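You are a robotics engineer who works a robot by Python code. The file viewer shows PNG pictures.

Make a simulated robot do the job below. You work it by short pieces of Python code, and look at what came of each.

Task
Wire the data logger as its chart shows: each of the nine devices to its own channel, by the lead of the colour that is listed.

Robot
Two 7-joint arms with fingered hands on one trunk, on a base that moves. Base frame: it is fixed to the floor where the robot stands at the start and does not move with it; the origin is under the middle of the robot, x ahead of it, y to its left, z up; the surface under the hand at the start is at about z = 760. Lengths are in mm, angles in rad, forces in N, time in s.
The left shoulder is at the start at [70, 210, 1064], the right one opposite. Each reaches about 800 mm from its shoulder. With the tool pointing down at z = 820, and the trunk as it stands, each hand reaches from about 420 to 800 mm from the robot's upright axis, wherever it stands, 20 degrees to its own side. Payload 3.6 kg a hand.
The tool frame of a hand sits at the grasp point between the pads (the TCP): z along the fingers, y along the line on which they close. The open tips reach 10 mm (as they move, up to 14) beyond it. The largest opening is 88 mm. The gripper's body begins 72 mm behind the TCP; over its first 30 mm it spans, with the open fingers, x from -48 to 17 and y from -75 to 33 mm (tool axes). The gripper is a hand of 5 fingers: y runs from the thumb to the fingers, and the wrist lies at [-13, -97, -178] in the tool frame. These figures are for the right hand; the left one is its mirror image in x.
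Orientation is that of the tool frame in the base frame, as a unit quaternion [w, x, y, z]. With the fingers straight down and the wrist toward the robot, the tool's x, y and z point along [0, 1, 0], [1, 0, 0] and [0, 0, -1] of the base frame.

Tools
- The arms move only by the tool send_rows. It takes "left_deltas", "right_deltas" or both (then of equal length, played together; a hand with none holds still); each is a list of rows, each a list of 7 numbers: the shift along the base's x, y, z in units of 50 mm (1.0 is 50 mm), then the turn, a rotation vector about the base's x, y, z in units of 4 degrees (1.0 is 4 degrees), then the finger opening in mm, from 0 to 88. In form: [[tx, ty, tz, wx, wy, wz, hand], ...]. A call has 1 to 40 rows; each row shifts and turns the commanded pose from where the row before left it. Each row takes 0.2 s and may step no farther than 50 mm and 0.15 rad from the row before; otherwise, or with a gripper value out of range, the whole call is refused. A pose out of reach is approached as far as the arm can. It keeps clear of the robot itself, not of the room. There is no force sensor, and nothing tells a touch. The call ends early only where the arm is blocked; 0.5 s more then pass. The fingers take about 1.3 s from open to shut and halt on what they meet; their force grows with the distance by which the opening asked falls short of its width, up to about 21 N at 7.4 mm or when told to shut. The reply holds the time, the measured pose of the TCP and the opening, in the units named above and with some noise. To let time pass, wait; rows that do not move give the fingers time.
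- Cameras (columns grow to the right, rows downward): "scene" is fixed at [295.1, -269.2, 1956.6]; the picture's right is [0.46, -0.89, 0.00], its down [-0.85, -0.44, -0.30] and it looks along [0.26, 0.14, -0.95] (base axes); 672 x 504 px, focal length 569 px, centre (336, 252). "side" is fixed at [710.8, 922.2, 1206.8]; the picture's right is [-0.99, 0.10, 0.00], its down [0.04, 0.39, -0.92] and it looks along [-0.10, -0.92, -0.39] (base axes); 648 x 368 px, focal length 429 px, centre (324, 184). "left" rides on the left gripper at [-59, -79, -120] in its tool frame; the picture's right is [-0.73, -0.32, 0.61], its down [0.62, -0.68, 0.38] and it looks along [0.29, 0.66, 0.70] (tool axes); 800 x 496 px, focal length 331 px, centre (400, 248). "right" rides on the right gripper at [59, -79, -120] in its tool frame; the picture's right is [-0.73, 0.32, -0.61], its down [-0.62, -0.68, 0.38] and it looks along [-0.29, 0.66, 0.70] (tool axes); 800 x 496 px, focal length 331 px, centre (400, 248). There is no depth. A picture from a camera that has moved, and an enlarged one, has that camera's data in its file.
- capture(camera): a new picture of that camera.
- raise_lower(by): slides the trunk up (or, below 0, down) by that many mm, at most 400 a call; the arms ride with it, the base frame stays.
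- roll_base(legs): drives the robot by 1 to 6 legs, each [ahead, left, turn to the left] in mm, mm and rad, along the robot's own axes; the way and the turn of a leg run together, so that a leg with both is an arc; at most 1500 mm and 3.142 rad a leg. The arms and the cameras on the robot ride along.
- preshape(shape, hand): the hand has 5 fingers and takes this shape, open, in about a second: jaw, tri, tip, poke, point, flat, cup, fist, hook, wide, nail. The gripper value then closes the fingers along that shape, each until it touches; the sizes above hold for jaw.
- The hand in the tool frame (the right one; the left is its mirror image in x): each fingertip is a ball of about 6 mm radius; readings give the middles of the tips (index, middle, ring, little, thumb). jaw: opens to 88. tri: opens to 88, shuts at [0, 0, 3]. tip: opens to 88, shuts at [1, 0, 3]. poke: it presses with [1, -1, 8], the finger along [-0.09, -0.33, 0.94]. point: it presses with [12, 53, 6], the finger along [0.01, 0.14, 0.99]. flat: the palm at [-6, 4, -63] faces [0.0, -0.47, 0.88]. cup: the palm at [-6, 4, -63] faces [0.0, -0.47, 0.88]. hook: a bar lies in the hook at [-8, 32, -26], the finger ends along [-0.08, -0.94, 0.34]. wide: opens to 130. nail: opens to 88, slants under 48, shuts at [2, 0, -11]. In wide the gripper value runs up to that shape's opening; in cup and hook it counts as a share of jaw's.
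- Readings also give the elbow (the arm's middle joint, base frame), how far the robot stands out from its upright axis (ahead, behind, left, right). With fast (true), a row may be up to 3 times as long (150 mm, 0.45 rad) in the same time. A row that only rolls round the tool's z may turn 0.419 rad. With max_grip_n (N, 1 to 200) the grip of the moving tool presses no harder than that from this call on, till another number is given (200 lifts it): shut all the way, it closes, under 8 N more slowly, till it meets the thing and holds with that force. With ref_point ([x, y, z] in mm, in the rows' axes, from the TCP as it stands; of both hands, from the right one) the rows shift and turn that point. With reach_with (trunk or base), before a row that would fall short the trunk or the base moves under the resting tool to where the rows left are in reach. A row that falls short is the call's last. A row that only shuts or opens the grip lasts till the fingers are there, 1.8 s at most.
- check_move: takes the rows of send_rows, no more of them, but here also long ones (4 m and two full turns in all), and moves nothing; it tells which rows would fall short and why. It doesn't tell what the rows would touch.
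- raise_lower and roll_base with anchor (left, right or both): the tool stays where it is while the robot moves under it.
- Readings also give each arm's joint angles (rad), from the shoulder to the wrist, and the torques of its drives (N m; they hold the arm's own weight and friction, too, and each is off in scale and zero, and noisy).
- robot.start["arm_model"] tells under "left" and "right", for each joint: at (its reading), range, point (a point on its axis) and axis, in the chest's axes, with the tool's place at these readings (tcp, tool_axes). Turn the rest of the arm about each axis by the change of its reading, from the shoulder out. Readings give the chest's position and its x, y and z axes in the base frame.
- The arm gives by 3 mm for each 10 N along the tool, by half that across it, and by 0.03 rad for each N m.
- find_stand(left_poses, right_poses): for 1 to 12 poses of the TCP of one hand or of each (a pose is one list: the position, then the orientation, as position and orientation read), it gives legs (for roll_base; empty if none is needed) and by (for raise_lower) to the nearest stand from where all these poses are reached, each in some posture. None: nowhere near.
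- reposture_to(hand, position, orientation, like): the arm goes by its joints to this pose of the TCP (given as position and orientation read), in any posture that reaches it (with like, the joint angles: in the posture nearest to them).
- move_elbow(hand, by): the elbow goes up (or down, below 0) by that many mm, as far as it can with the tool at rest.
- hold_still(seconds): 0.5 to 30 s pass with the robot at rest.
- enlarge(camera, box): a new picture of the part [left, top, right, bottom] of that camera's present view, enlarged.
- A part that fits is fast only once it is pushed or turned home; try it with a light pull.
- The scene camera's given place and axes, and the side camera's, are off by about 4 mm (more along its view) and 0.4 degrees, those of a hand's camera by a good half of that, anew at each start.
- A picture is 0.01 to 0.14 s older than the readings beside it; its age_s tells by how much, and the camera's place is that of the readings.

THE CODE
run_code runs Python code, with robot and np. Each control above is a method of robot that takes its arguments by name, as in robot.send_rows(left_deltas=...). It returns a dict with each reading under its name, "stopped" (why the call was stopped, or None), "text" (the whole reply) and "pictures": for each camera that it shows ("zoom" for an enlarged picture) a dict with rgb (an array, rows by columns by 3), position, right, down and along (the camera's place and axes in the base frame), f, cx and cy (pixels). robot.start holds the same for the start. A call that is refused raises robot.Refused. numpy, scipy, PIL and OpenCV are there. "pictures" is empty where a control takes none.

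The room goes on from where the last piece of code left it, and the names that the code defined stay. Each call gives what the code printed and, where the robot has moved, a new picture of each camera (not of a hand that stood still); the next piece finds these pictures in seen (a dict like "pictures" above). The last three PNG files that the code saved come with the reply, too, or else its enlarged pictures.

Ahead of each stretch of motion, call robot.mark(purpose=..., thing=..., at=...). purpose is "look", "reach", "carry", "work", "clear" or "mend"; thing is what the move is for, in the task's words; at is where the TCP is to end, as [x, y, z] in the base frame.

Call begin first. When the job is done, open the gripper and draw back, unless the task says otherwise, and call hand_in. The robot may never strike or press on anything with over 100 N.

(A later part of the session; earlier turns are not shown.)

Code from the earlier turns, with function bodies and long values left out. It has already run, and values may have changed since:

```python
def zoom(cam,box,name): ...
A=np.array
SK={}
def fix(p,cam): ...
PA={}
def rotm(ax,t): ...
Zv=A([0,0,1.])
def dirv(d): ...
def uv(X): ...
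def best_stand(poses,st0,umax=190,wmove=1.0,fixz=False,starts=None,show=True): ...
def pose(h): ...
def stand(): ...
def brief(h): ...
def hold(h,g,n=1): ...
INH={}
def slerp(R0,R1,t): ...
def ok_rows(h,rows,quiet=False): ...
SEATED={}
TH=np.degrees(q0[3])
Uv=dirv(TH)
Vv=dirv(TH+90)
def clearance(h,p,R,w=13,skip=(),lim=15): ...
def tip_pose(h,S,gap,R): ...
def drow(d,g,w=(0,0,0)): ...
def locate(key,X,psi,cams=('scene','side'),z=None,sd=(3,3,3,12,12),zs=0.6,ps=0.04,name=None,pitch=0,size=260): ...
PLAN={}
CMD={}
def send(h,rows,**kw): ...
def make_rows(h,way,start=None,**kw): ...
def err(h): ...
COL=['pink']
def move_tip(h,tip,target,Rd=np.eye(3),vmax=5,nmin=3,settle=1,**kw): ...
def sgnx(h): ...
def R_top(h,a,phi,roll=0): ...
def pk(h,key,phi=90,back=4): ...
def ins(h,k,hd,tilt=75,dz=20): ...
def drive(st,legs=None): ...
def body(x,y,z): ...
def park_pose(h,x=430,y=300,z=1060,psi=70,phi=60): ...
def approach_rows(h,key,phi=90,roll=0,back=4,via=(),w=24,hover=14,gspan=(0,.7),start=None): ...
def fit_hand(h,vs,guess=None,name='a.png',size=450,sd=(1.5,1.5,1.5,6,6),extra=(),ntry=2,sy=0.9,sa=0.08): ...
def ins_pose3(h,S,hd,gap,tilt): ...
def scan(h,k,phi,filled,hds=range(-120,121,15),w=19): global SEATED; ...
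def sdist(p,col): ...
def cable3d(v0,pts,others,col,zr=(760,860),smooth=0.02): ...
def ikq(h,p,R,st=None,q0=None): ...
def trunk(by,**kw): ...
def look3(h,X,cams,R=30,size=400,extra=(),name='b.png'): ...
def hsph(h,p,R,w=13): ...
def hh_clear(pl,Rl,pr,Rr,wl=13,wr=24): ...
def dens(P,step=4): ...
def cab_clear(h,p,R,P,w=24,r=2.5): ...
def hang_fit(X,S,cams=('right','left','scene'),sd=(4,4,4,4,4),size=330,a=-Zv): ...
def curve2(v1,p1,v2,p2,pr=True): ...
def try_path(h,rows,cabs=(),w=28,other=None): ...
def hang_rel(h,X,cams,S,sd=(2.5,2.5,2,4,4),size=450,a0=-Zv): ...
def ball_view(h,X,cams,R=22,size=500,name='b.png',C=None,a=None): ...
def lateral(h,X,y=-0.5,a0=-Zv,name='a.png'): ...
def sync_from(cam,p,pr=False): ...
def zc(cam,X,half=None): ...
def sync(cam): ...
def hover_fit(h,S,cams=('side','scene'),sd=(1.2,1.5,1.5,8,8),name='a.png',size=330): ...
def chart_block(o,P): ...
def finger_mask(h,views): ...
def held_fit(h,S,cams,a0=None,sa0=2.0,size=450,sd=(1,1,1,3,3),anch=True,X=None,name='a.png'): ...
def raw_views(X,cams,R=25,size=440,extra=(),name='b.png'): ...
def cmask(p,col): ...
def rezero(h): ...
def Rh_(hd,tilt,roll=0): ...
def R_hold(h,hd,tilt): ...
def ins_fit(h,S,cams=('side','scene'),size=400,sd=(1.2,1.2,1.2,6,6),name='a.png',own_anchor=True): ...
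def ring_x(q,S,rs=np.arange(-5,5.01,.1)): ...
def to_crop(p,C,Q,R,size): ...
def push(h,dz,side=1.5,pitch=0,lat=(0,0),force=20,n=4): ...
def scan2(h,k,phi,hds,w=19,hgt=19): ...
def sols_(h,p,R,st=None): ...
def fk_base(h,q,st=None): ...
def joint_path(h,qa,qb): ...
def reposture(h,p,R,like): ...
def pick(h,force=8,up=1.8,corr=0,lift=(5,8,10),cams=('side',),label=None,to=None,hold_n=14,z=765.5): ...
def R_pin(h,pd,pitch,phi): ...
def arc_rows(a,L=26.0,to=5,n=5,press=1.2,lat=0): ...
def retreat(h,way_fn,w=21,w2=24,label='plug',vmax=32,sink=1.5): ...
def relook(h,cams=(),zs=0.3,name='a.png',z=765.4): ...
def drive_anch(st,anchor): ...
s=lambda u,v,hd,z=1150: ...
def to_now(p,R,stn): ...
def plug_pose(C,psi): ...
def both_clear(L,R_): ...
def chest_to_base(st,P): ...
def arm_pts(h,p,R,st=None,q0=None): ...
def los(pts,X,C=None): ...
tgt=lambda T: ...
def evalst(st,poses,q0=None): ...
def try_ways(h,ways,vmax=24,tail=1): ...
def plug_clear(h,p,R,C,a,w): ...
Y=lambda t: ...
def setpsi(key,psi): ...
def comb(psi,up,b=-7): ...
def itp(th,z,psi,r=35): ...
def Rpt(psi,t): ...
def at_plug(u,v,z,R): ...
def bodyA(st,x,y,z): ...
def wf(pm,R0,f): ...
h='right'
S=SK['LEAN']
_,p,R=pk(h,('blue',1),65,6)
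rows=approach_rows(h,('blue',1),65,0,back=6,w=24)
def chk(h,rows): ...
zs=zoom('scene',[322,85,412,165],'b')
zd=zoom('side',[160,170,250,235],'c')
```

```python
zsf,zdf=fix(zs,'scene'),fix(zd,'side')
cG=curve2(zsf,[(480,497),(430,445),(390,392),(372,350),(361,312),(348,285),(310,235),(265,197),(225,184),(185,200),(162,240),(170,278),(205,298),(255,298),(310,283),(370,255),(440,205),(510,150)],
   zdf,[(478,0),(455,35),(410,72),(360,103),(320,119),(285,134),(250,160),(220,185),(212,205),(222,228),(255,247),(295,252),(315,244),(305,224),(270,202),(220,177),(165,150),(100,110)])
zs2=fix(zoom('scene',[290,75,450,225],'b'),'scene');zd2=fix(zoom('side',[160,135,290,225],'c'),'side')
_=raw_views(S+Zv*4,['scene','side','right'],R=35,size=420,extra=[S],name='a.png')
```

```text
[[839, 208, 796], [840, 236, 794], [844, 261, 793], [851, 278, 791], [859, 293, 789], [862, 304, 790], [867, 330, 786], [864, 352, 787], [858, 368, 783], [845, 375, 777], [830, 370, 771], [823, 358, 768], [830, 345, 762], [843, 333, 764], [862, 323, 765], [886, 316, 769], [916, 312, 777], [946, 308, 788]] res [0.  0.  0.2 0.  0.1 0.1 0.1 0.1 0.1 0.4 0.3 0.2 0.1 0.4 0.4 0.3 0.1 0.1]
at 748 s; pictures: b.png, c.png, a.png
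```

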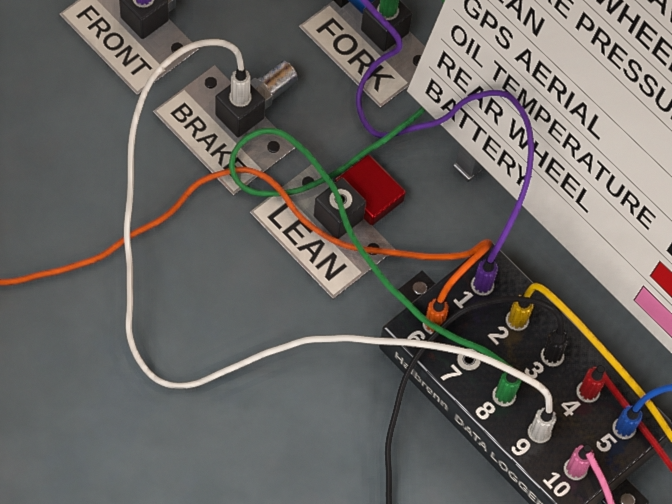

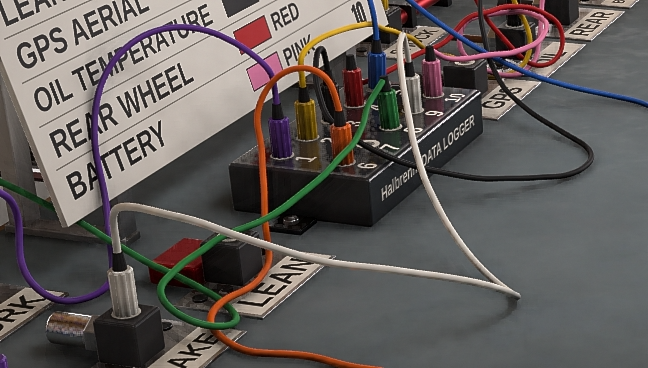

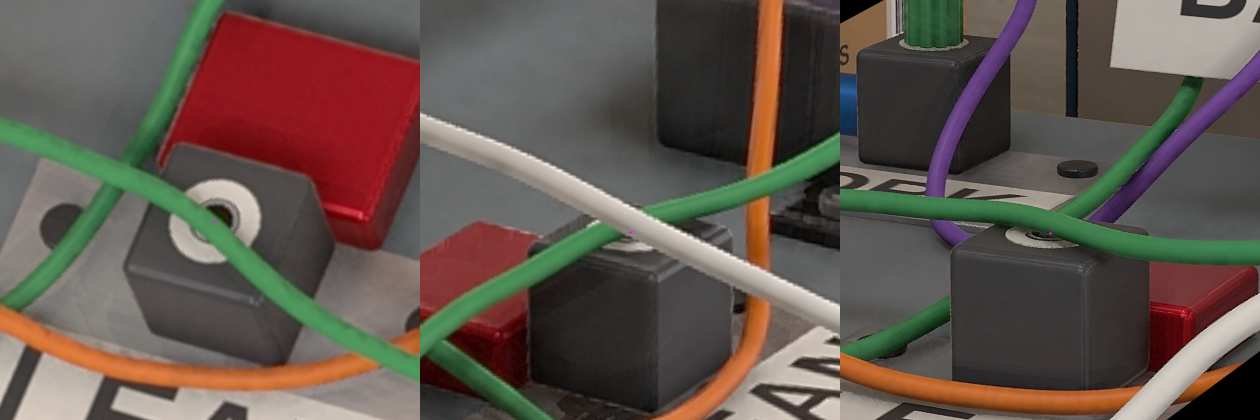

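```python
cW=curve2(zs2,[(240,60),(225,42),(185,52),(150,82),(134,130),(128,230),(130,320),(148,368),(180,385),(230,370),(300,345),(370,338),(450,348),(510,372),(545,395)],
  zd2,[(117,255),(114,215),(135,207),(190,220),(260,243),(340,266),(420,274),(480,284),(518,296),(490,275),(455,235),(430,190),(415,130),(405,80),(402,38)])
c,at=INH[h]
for hd in(-45,-35,-25,-15,-5,5):
    Ri=R_hold(h,hd,67);G=tip_pose(h,S,-9,Ri)-Zv*4
    print(hd,cab_clear(h,G,Ri,cW,10),cab_clear(h,G-Uv*18+Zv*12,Ri,cW,10),clearance(h,G,Ri,10))
```

```text
[[860, 399, 833], [854, 408, 849], [826, 415, 857], [795, 415, 853], [769, 401, 839], [728, 360, 811], [693, 317, 789], [684, 289, 770], [695, 269, 762], [724, 252, 773], [763, 226, 802], [789, 190, 835], [814, 146, 856], [833, 110, 852], [843, 86, 843]] res [0.3 1.7 0.1 0.2 0.2 0.2 0.3 0.1 0.1 0.3 0.  0.2 0.5 1.4 0.9]
-45 (np.float64(-12.4), 27) (np.float64(0.4), 27) {'LEAN': (8.8, 17)}
-35 (np.float64(0.5), 27) (np.float64(6.8), 27) {'LEAN': (8.8, 17)}
-25 (np.float64(12.5), 27) (np.float64(20.8), 27) {'LEAN': (8.8, 17)}
-15 (np.float64(8.7), 27) (np.float64(27.0), 27) {'LEAN': (8.8, 17)}
-5 (np.float64(13.0), 27) (np.float64(30.7), 27) {'LEAN': (8.8, 17)}
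5 (np.float64(5.8), 25) (np.float64(21.7), 25) {'LEAN': (8.8, 17)}
at 748 s; pictures: none, as the robot has not moved
```

```python
hd=-21;Ri=R_hold(h,hd,67)
nG=dirv(TH+158)  # across the green strand, toward me
S0=S-nG*8
Gi=tip_pose(h,S0,8,Ri)
way=[at_plug(560,215,835,Rpt(146,12)),at_plug(660,275,885,Rpt(152,48)),at_plug(770,295,885,Rpt(158,80)),(Gi+Zv*30-Uv*6,Ri),(Gi,Ri)]
rows=make_rows(h,way,vmax=24)+hold(h,0,2);print(len(rows));try_path(h,rows,[cW,cG],10)
if ok_rows(h,rows):
    robot.mark(purpose='carry',thing='blue plug',at=Gi.tolist())
    send(h,rows);brief(h)
    d,a=ins_fit(h,S,cams=('side',),own_anchor=False)
    _=raw_views(S+Zv*14,['right','side','scene'],R=40,size=420,extra=[S])
```

```text
24
cables [(25.9, 27), (24.4, 18)] hands 188.6 {}
right [922.9 -58.  820. ] w 5.3 q [ 0.91  0.18 -1.23  1.06 -0.09 -0.31 -0.22] elb [455. -57. 964.] tips [3.3, 7.5, -10.2] [3.2, -12.1, -11.5] t 753.0
own ring [ 0.1 -0.2  0.1] 0.25;  ring side [-0.6 -0.6  0.5] 0.28;
c [ 7.59 -2.18 -6.69] phi 72.2 ay -0.1 along 5.4 out 2.63 score 1.32
tip-socket [ 5.54 -1.65  6.14] tilt [-5.6  3.3]
at 753 s; pictures: scene, right, side, a.png, b.png
```

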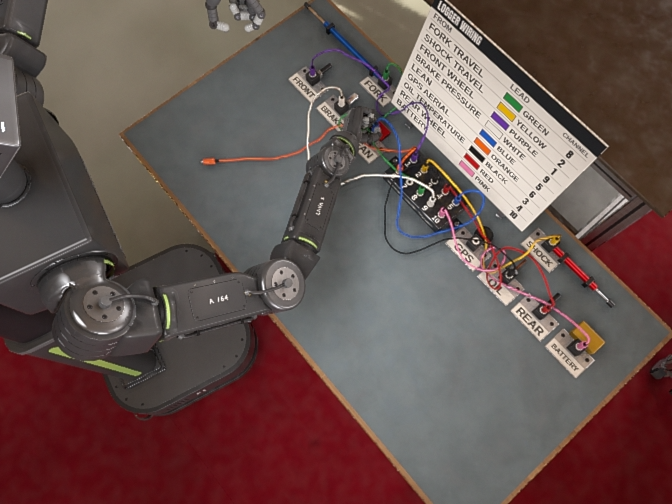

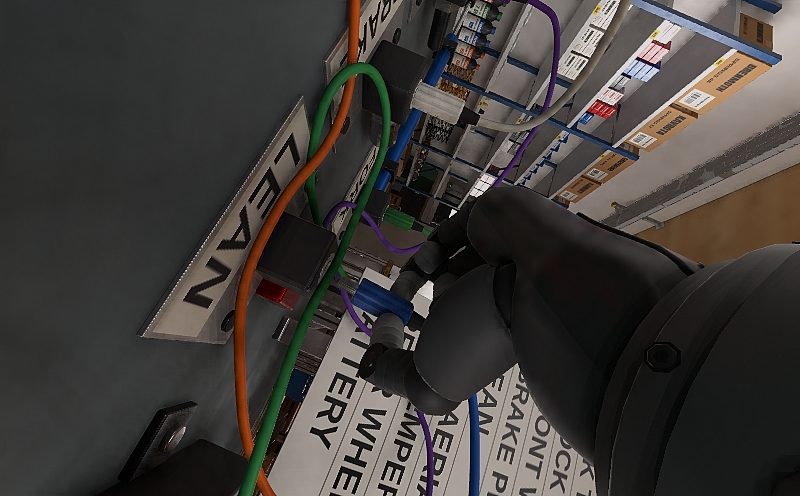

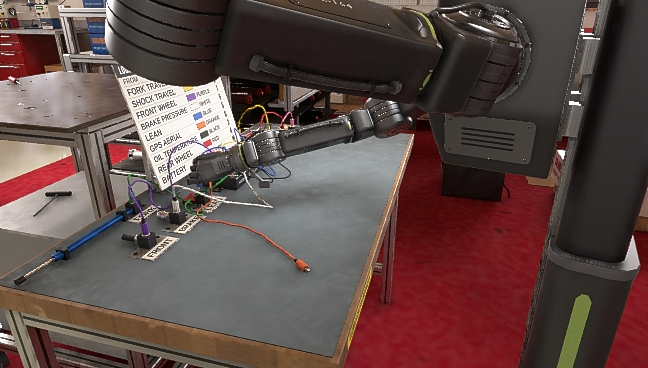

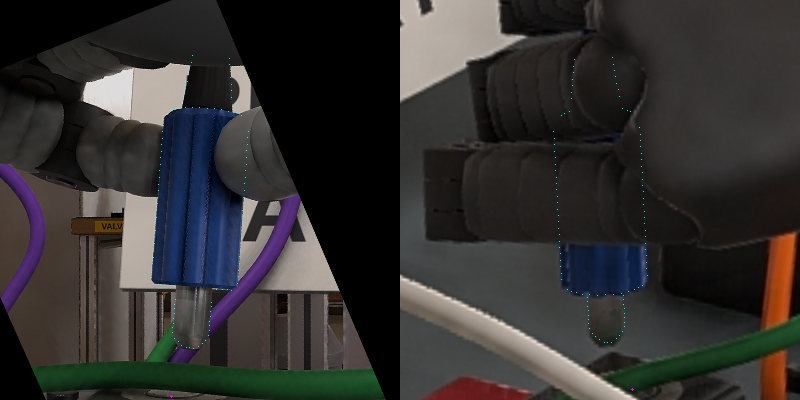

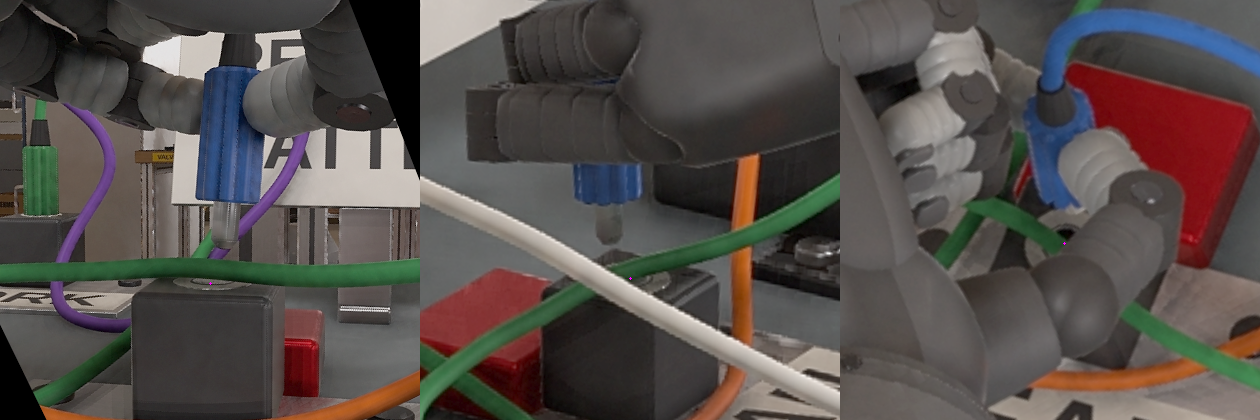

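```python
robot.mark(purpose='work',thing='green lead off the LEAN socket',at=(pose(h)[0]+nG*24-Zv*5).tolist())
f=dirv(TH+hd);Rd=rotm(np.cross(Zv,f),np.radians(-2.3));print(uv(Rd@a),uv(a))
p0,R0=CMD[h];pm=pose(h)[0];tip=S+d
def hand_for(target,Rd): return p0+(target+Rd@(pm-tip)-pm),Rd@R0
way=[hand_for(S-nG*7.5+Zv*1.4,Rd),hand_for(S+nG*2+Zv*1.1,Rd),hand_for(S+nG*19+Zv*1.0,Rd),hand_for(S+nG*22-Zv*2.5,Rd)]
rows=make_rows(h,way[:1],vmax=3,nmin=3)+make_rows(h,way[1:],start=way[0],vmax=5)+hold(h,0,2)
print(len(rows),clearance(h,*way[-1],w=10))
send(h,rows);brief(h)
_=raw_views(S+nG*10+Zv*8,['right','side','scene'],R=40,size=420,extra=[S])
```

```text
[-0.1  0.  -1. ] [-0.1  0.1 -1. ]
14 {}
right [902.  -38.4 812.3] w 5.6 q [ 0.79  0.2  -1.15  1.18 -0.24 -0.37 -0.22] elb [434. -50. 935.] tips [3.3, 7.5, -10.2] [2.4, -12.7, -11.2] t 756.1
at 756 s; pictures: scene, right, side, b.png
```

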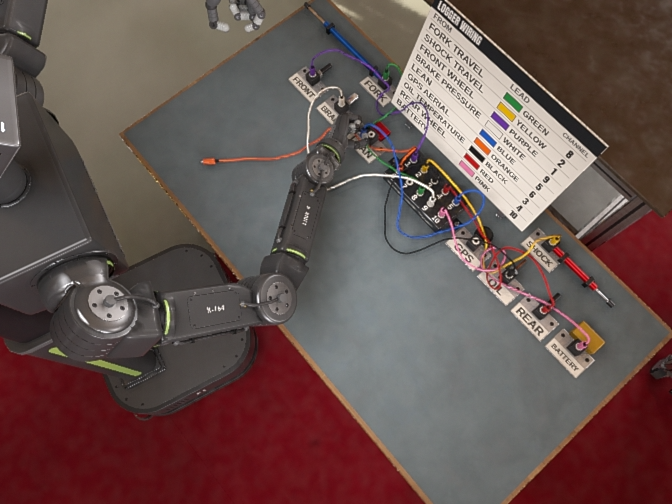

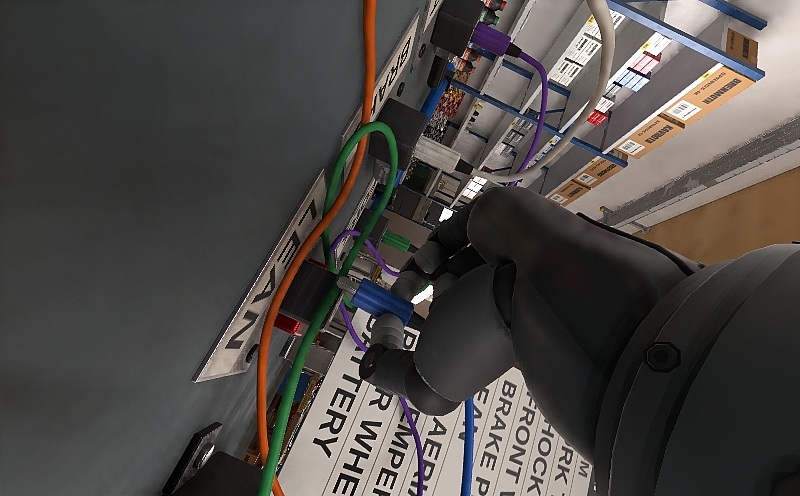

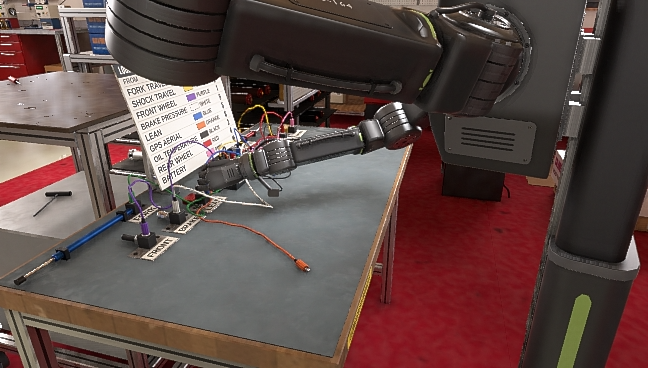

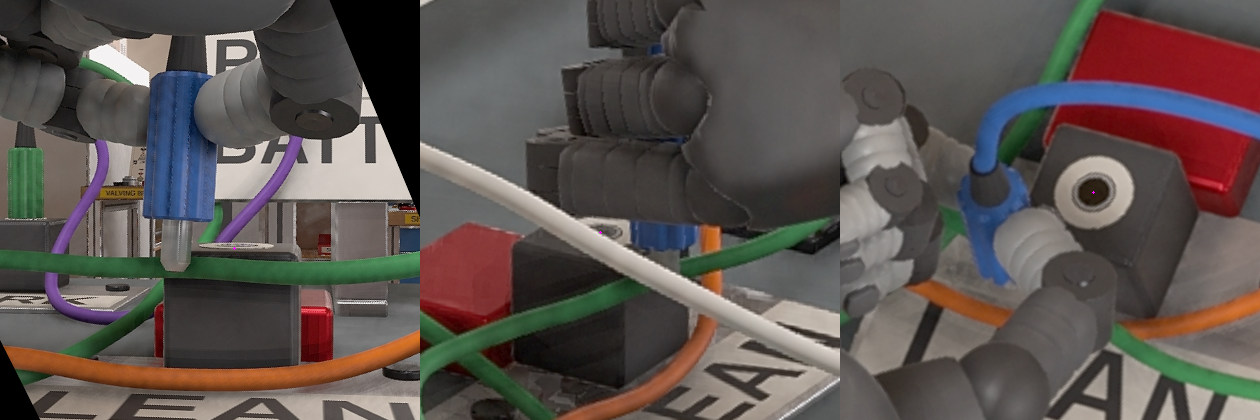

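```python
robot.mark(purpose='work',thing='blue plug into LEAN',at=(pose(h)[0]-nG*22-Zv*10).tolist())
p0,R0=CMD[h]
rows=make_rows(h,[(p0+Zv*7.5,R0),(p0+Zv*8.5-nG*8,R0),(p0+Zv*7.5-nG*21.5,R0)],vmax=6)+hold(h,0,2)
send(h,rows);brief(h)
d,a=ins_fit(h,S,cams=('side','scene'))
_=raw_views(S+Zv*12,['right','side','scene'],R=28,size=420,extra=[S])
```

```text
right [917.8 -51.4 819.7] w 6.1 q [ 0.85  0.18 -1.16  1.1  -0.2  -0.32 -0.22] elb [448. -51. 949.] tips [2.8, 6.4, -9.2] [1.8, -13.8, -10.3] t 757.9
own ring [-0.   0.1 -0.1] 0.62;  ring side [-0.2 -0.1 -0.1] 0.45;  ring scene [-0.5  0.  -0.2] 0.17;
c [ 7.47 -2.45 -6.87] phi 72.0 ay 0.1 along 5.81 out 1.15 score 1.97
tip-socket [-1.22  1.67  4.36] tilt [-3.4  2.7]
at 758 s; pictures: scene, right, side, a.png, b.png
```

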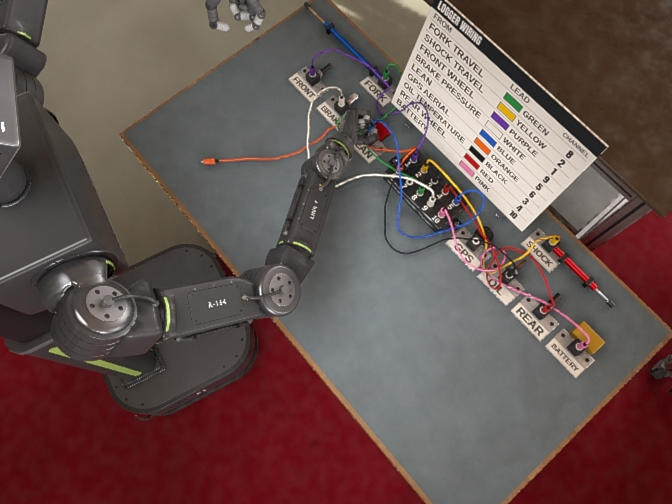

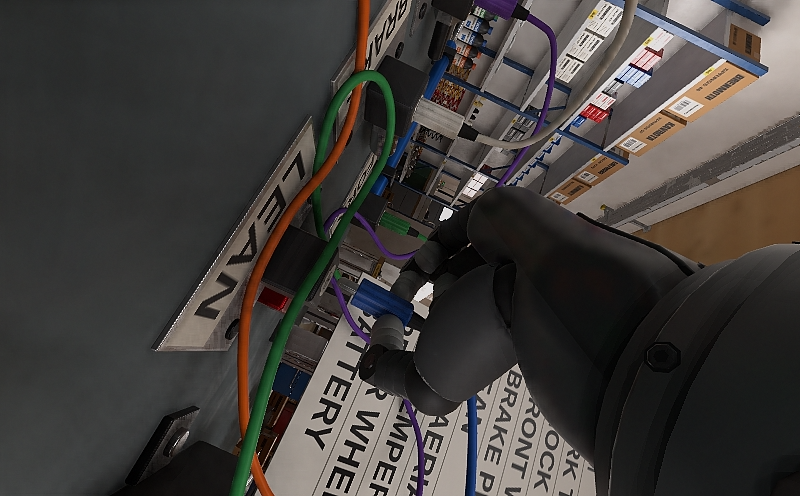

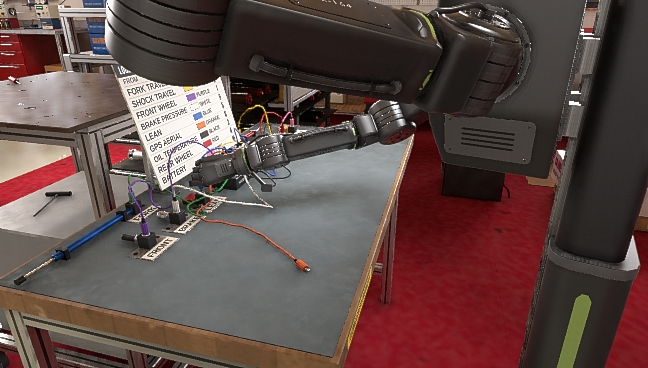

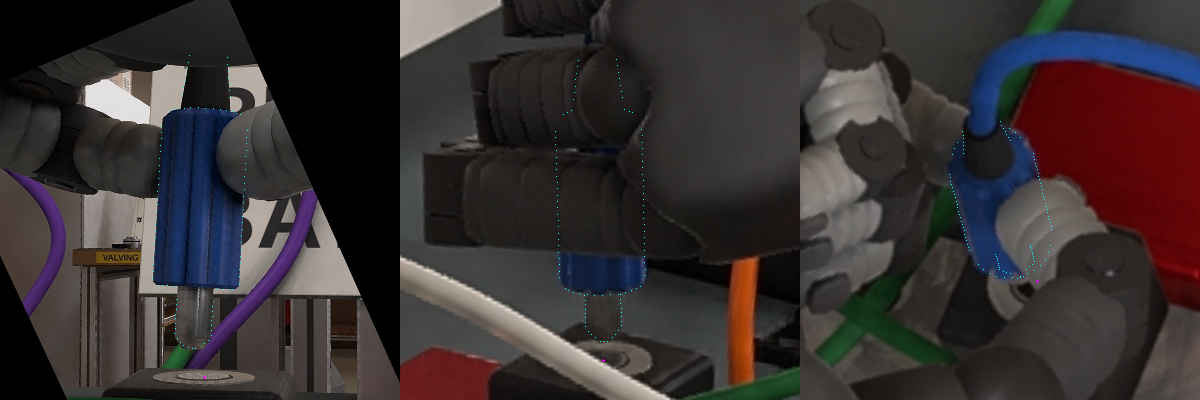

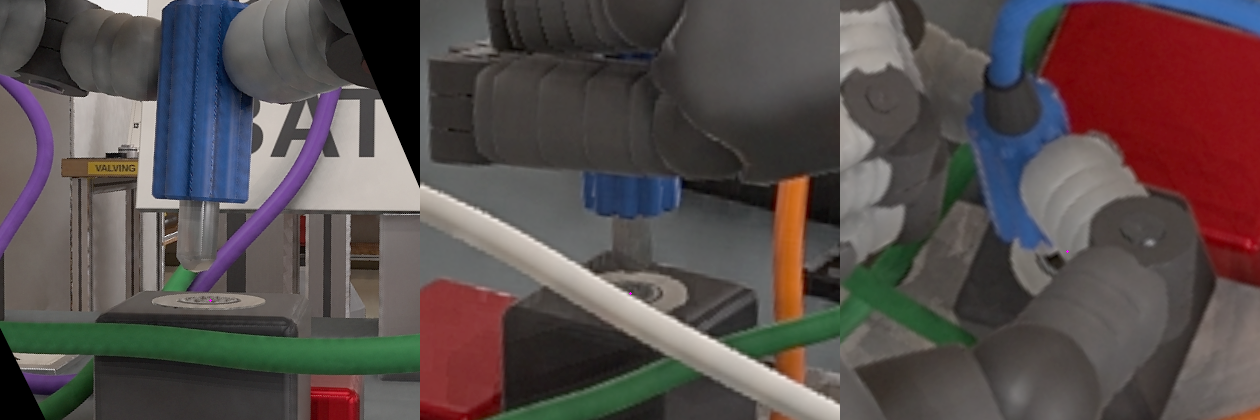

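```python
Rd=rotm(-Uv,np.radians(2.2));print(np.round(np.degrees([(Rd@a)@Uv,(Rd@a)@Vv]),1))
move_tip(h,S+d,S+Zv*1.2,Rd,settle=0)
send(h,[drow(-Zv*2,0)]*2+hold(h,0,2));brief(h)
d,a=ins_fit(h,S,cams=('side','scene'))
_=raw_views(S+Zv*14,['right','side','scene'],R=28,size=420,extra=[S,S+Zv*26,S+Zv*30])
```

```text
[-3.4  0.5]
right [919.  -52.5 812.8] w 6.2 q [ 0.86  0.16 -1.18  1.06 -0.2  -0.32 -0.24] elb [451. -50. 950.] tips [5.3, 8.1, -10.2] [1.5, -12.2, -11.8] t 760.4
own ring [ 0.2 -1.5 -0.2] 0.45;  ring side [-0.5 -0.3  0. ] 0.43;  ring scene [-0.4  0.2 -0.1] 0.22;
c [ 6.98 -1.48 -6.65] phi 72.6 ay -2.9 along 4.69 out 3.08 score 1.68
tip-socket [ 0.01  0.24 -1.51] tilt [-5.1 -2.1]
at 760 s; pictures: scene, right, side, a.png, b.png
```

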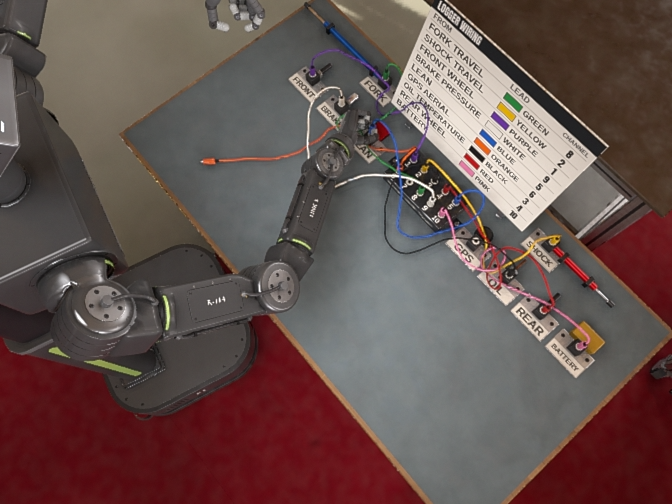

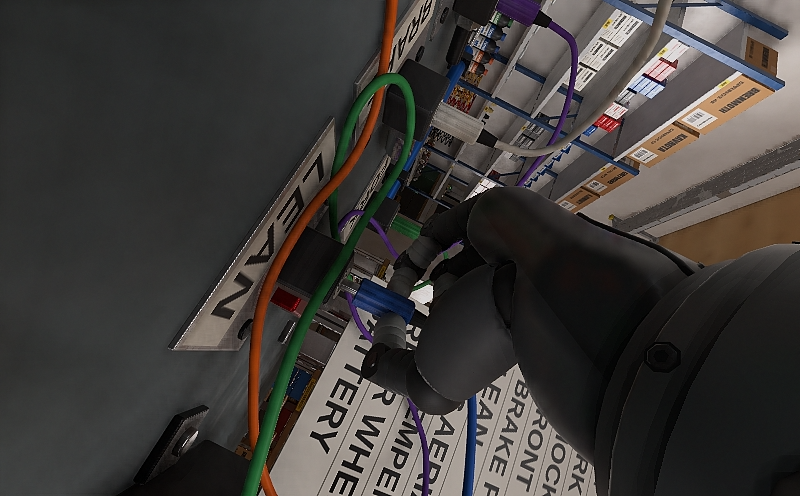

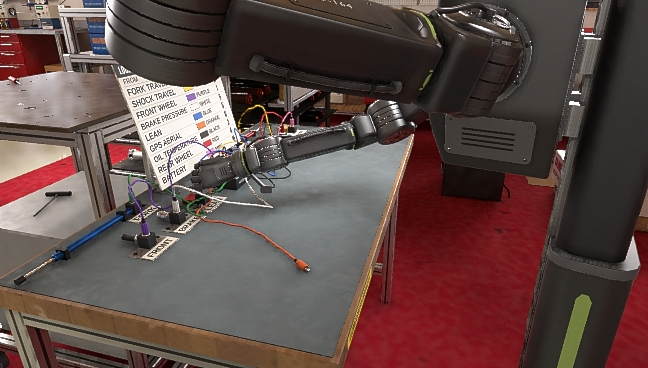

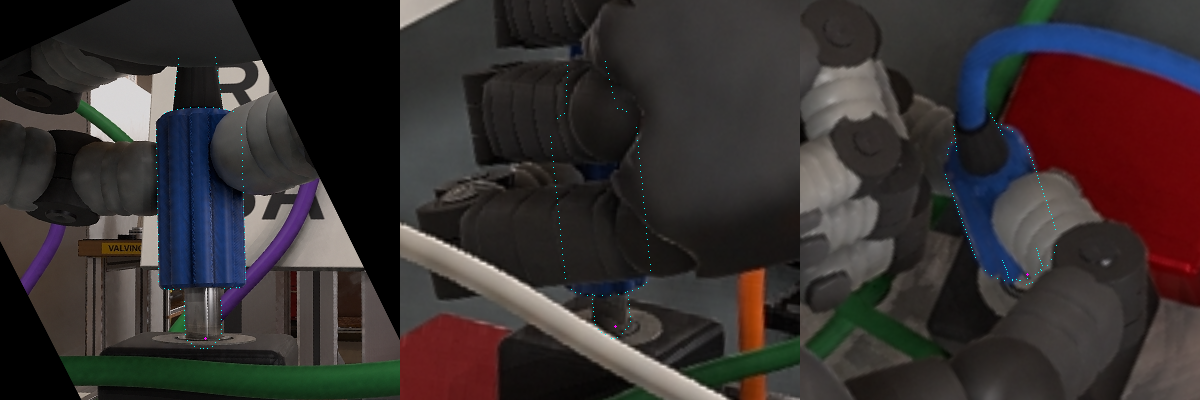

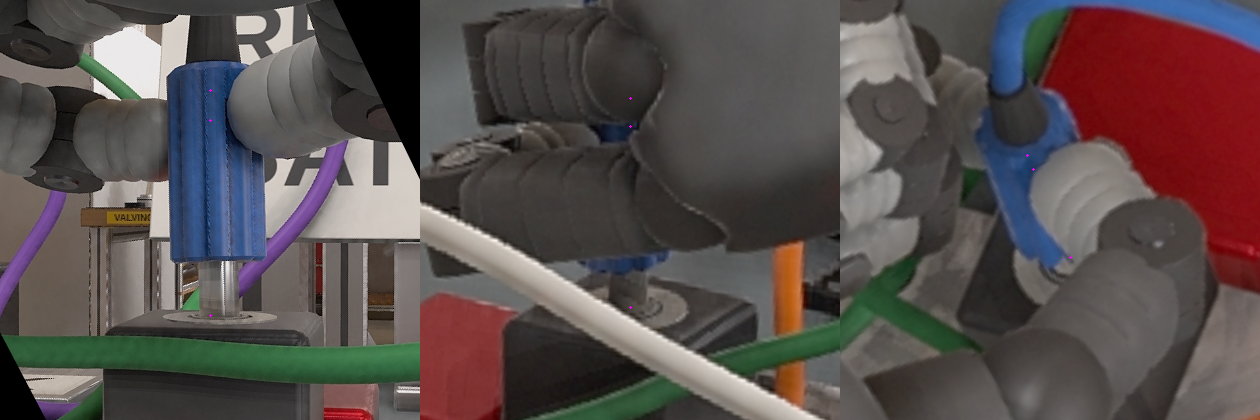

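```python
push(h,9.5,side=0,lat=(-1.7,-1.7),n=5,force=17)
brief(h)
_=raw_views(S+Zv*14,['right','side','scene'],R=28,size=420,extra=[S,S+Zv*26,S+Zv*30])
d,a=ins_fit(h,S,cams=('side','scene'))
```

```text
dF [4.9 1.4 6.3] [2.81 1.41 3.98]
right [917.9 -52.5 807.1] w 6.2 q [ 0.84  0.15 -1.16  1.04 -0.23 -0.3  -0.23] elb [450. -42. 947.] tips [3.0, 8.0, -9.0] [-0.3, -11.1, -12.3] t 762.0
own ring [-0.1  0.6  0.7] 0.29;  ring side [-0.4 -0.4  0.2] 0.28;  ring scene [-0.7  1.1  0.1] 0.32;
c [ 4.92 -1.46 -7.69] phi 71.6 ay -1.2 along 4.32 out 1.68 score 1.37
tip-socket [-0.01  0.1  -7.05] tilt [-3.5 -0.8]
at 762 s; pictures: scene, right, side, b.png, a.png
```

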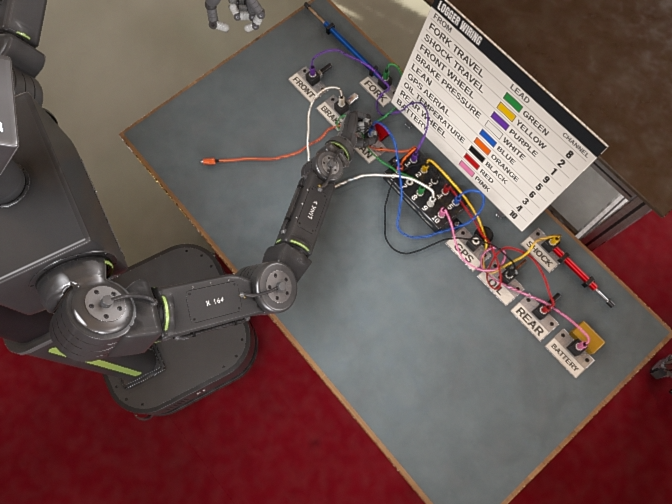

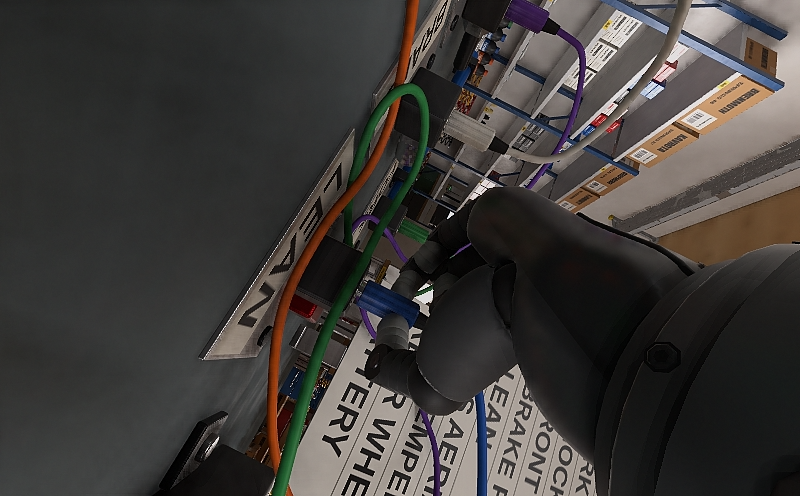

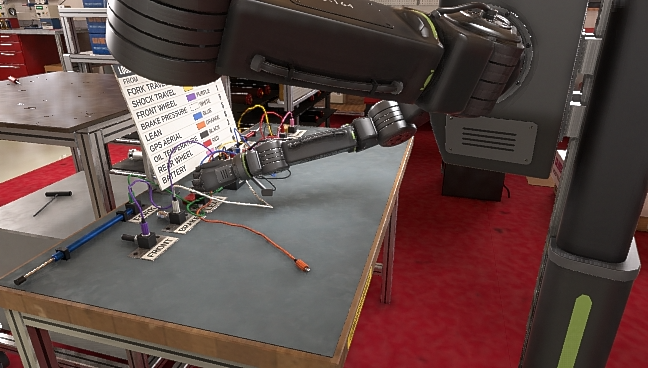

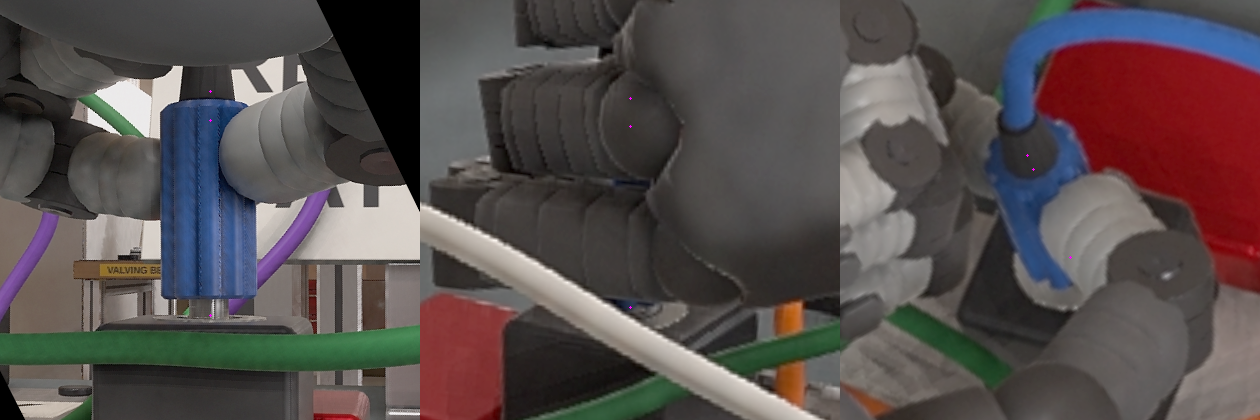

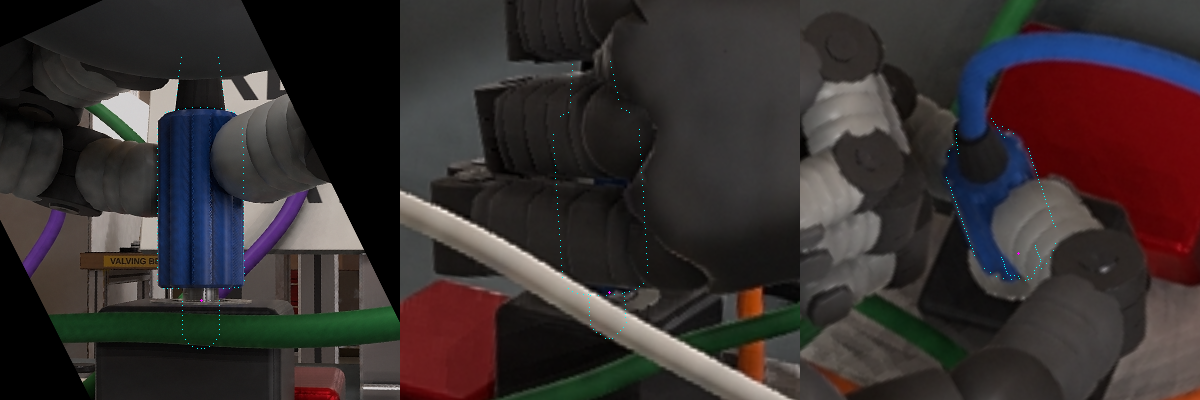

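```python
push(h,4.8,side=0,lat=(-0.9,-0.4),n=3,force=18)
brief(h)
_=raw_views(S+Zv*14,['right','scene'],R=28,size=620,extra=[S,S+Zv*26,S+Zv*30])
```

```text
dF [ 2.5 -1.6  2.8] [3.79 1.44 3.88]
right [917.9 -52.5 802.2] w 6.1 q [ 0.83  0.14 -1.15  1.02 -0.25 -0.29 -0.23] elb [450. -42. 944.] tips [3.0, 8.0, -9.0] [1.2, -11.0, -12.4] t 763.3
at 763 s; pictures: scene, side, b.png
```

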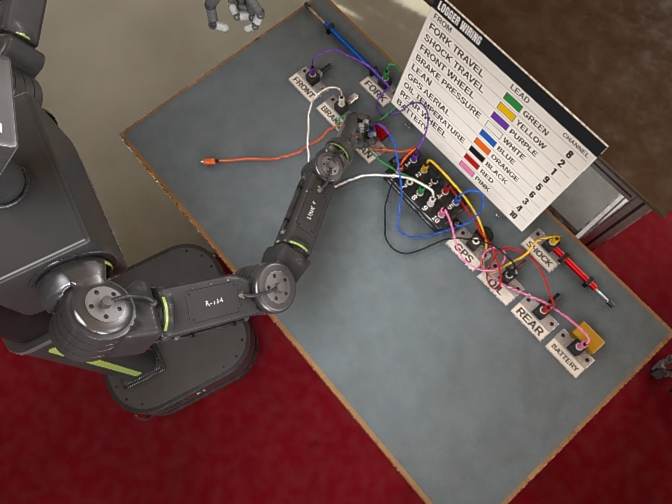

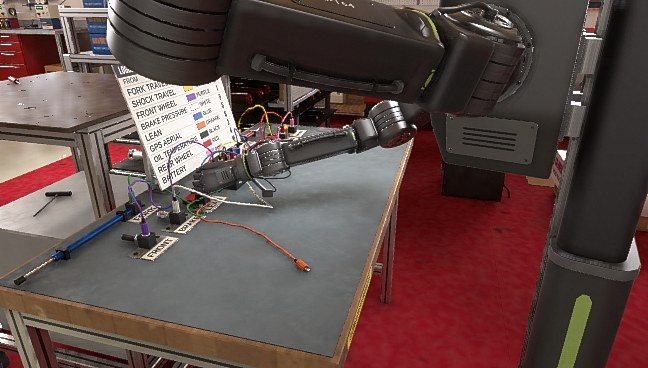

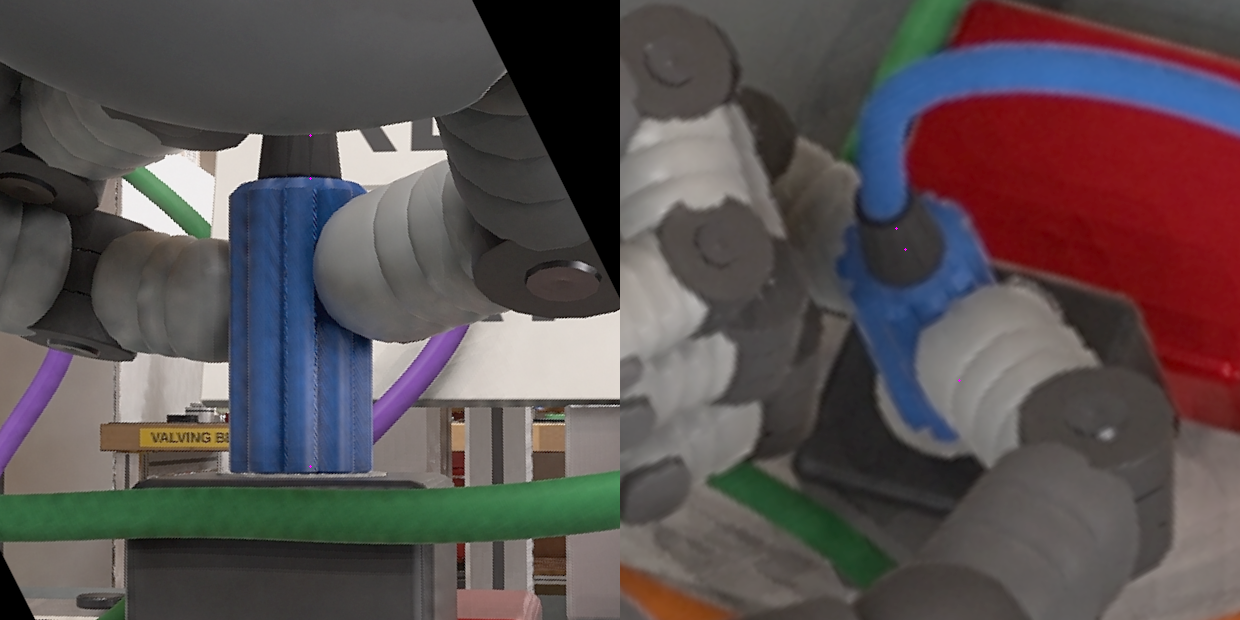

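```python
SEATED['LEAN']='blue'
for hd_ in(-10,5,20):
    print(hd_);st,Q=best_stand([ins('left','GPS',hd_,67)],stand(),umax=192,wmove=0.5,starts=[s(180,100,-15)])
def camview(hh,p,R,X):
    sg=sgnx(hh);o=p+R@A([59*sg,-79,-120]);al=R@A([-.29*sg,.66,.70]);rt=R@A([-.73,.32*sg,-.61*sg]);dn=R@A([-.62*sg,-.68,.38]);v=X-o
    return np.round([400+331*(v@rt)/(v@al),248+331*(v@dn)/(v@al)]),round(np.linalg.norm(v)),np.round(uv(o))
stG=s(190,60,-15,1146)
for x,y,z,psi in[(500,200,1060,125),(520,230,1000,100),(560,250,1000,100),(560,250,1000,80),(560,250,980,120)]:
    p=bodyA(stG,x,-y,z);R=R_top('right',dirv(stG[2]+psi),65);print((x,y,z,psi),np.round(uv(p)),camview('right',p,R,SK['GPS']))
```

```text
-10
stand [ 281.  186.  -55. 1143.] uv [192. 277.] rel -33 cost 0.07
   left [ 0.94  0.26 -1.22  0.93 -0.28 -0.33  0.04] margin 0.67 elbow z 969
5
stand [ 272.  162.  -55. 1144.] uv [192.  251.5] rel -33 cost 0.08
   left [ 0.91  0.25 -1.21  1.   -0.37 -0.66  0.18] margin 0.65 elbow z 963
20
stand [ 218.  141.  -57. 1145.] uv [150.2 212.3] rel -35 cost 0.12
   left [ 0.87  0.23 -1.03  0.9  -0.46 -0.81  0.2 ] margin 0.61 elbow z 958
(500, 200, 1060, 125) [ 621. -263. 1060.] (array([348., 214.]), 568, array([ 546., -287., 1194.]))
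(520, 230, 1000, 100) [ 633. -297. 1000.] (array([227., 183.]), 521, array([ 554., -287., 1134.]))
(560, 250, 1000, 100) [ 666. -326. 1000.] (array([191., 190.]), 517, array([ 588., -317., 1134.]))
(560, 250, 1000, 80) [ 666. -326. 1000.] (array([ 84., 233.]), 500, array([ 596., -290., 1134.]))
(560, 250, 980, 120) [ 666. -326.  980.] (array([281., 165.]), 519, array([ 589., -344., 1114.]))
at 763 s; pictures: none, as the robot has not moved
```

```python
stG=s(190,215,-28,1146)
p=bodyA(stG,540,-220,1020);R=R_top('right',dirv(stG[2]+110),65);print(np.round(uv(p)),camview('right',p,R,SK['GPS']))
pp,Rp=park_pose(h,540,220,1020,110,65)
ok=retreat(h,lambda pm,R0,f:[(pm-f*20+Zv*11,R0),(pm-f*48+Zv*58,slerp(R0,Rp,.05)),(pm-f*85+Zv*140,slerp(R0,Rp,.4)),(pp,Rp)],w=20,w2=24,label='blue plug in LEAN',sink=0.5)
_=raw_views(S+Zv*14,['scene','side'],R=45,size=500,extra=[S,S+Zv*26])
COL[0]='orange';im=locate(('orange',1),PA[('orange',1)][0],TH+144,cams=('scene','side'),size=300,name='a.png')
```

```text
[ 564. -233. 1020.] (array([282., 182.]), 552, array([ 486., -219., 1154.]))
21 {'LEAN': (14.7, 0, 0), 'plugLEAN': (6.9, 17, 0)}
right [ 650.1 -168.9 1018.9] w 24.1 q [ 1.05  1.01 -0.78  1.75  1.54 -1.23  0.39] elb [ 261. -194. 1071.] tips [1.1, 18.0, -11.5] [2.0, -18.5, -11.7] t 769.0
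('orange', 1) uv [539.9 492.5 765.3] psi(table) 142.8 pitch 0.8 score 2.25 214 0.03
at 769 s; pictures: scene, right, side, b.png, a.png
```

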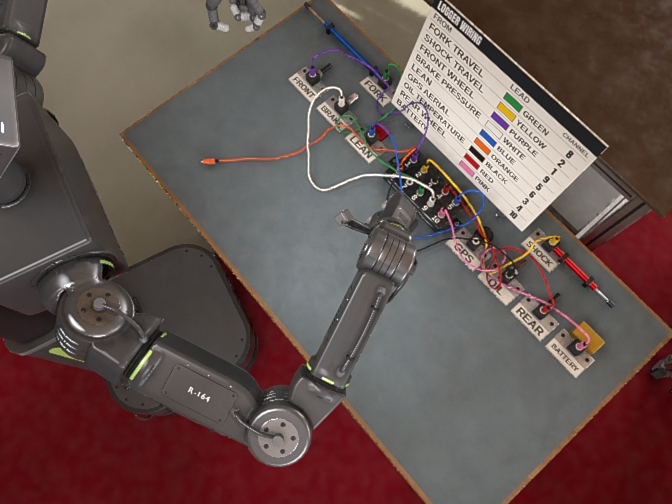

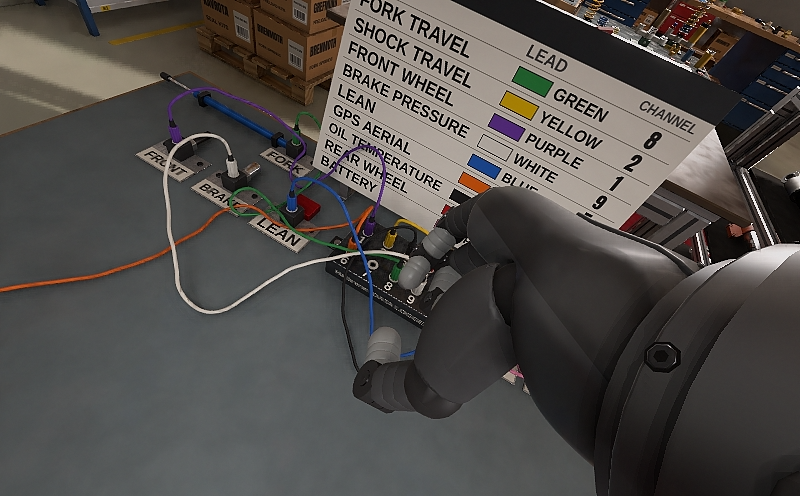

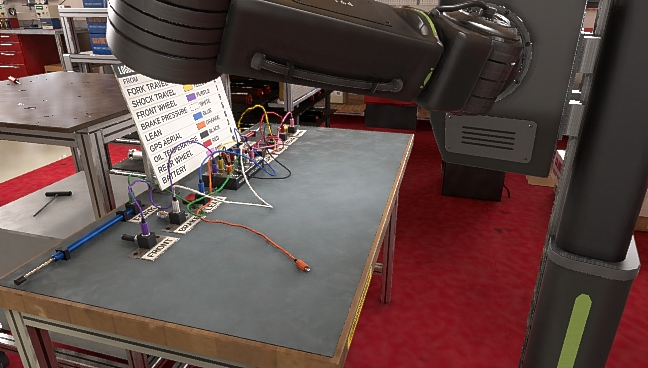

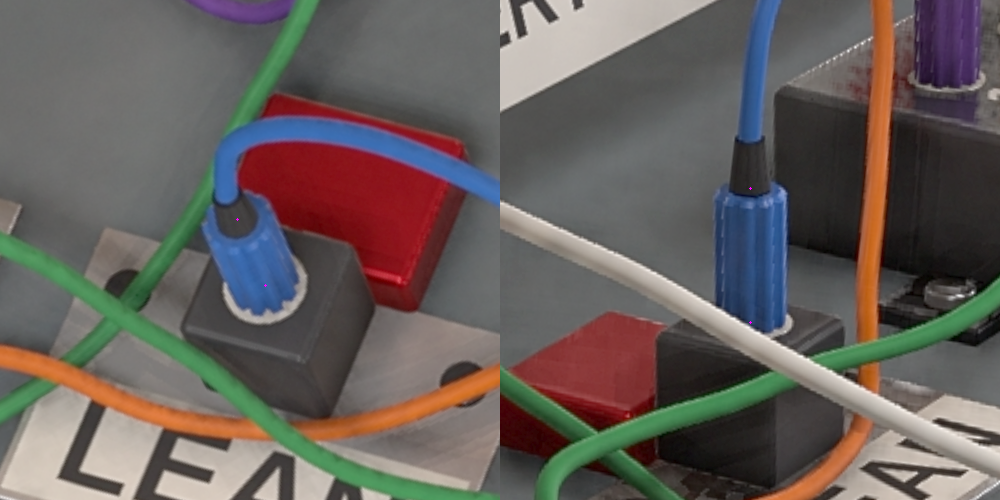

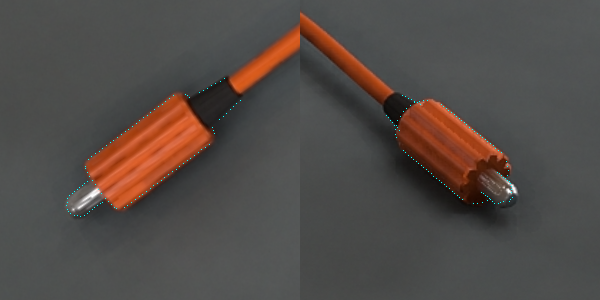

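```python
h='left';S=SK['GPS'];rezero(h)
rows=approach_rows(h,('orange',1),65,0,back=6,w=24)
if ok_rows(h,rows):
    robot.mark(purpose='reach',thing='orange plug',at=PLAN[h]['G'].tolist())
    send(h,rows+hold(h,24,1));brief(h);print(err(h));relook(h,cams=('side',))
```

```text
sync left [ 1.    1.79 -0.05] [0.17 0.02 0.18]
15 rows; path {'table': (14.8, 17, 14)} at grasp {'table': (1.0, 0)}
left [684.7 253.4 768.5] w 23.8 q [ 1.16  0.8  -1.74  1.68  2.06 -1.24 -1.17] elb [ 792.  495. 1044.] tips [-2.1, 17.7, -10.2] [-2.1, -18.3, -11.0] t 772.5
(array([-0.17, -1.15, -1.39]), array([-0.42,  1.63,  1.2 ]))
relook shift [-0.8  0.2  0.1] dpsi 0.7 score 1.9
at 773 s; pictures: scene, left, side, a.png
```

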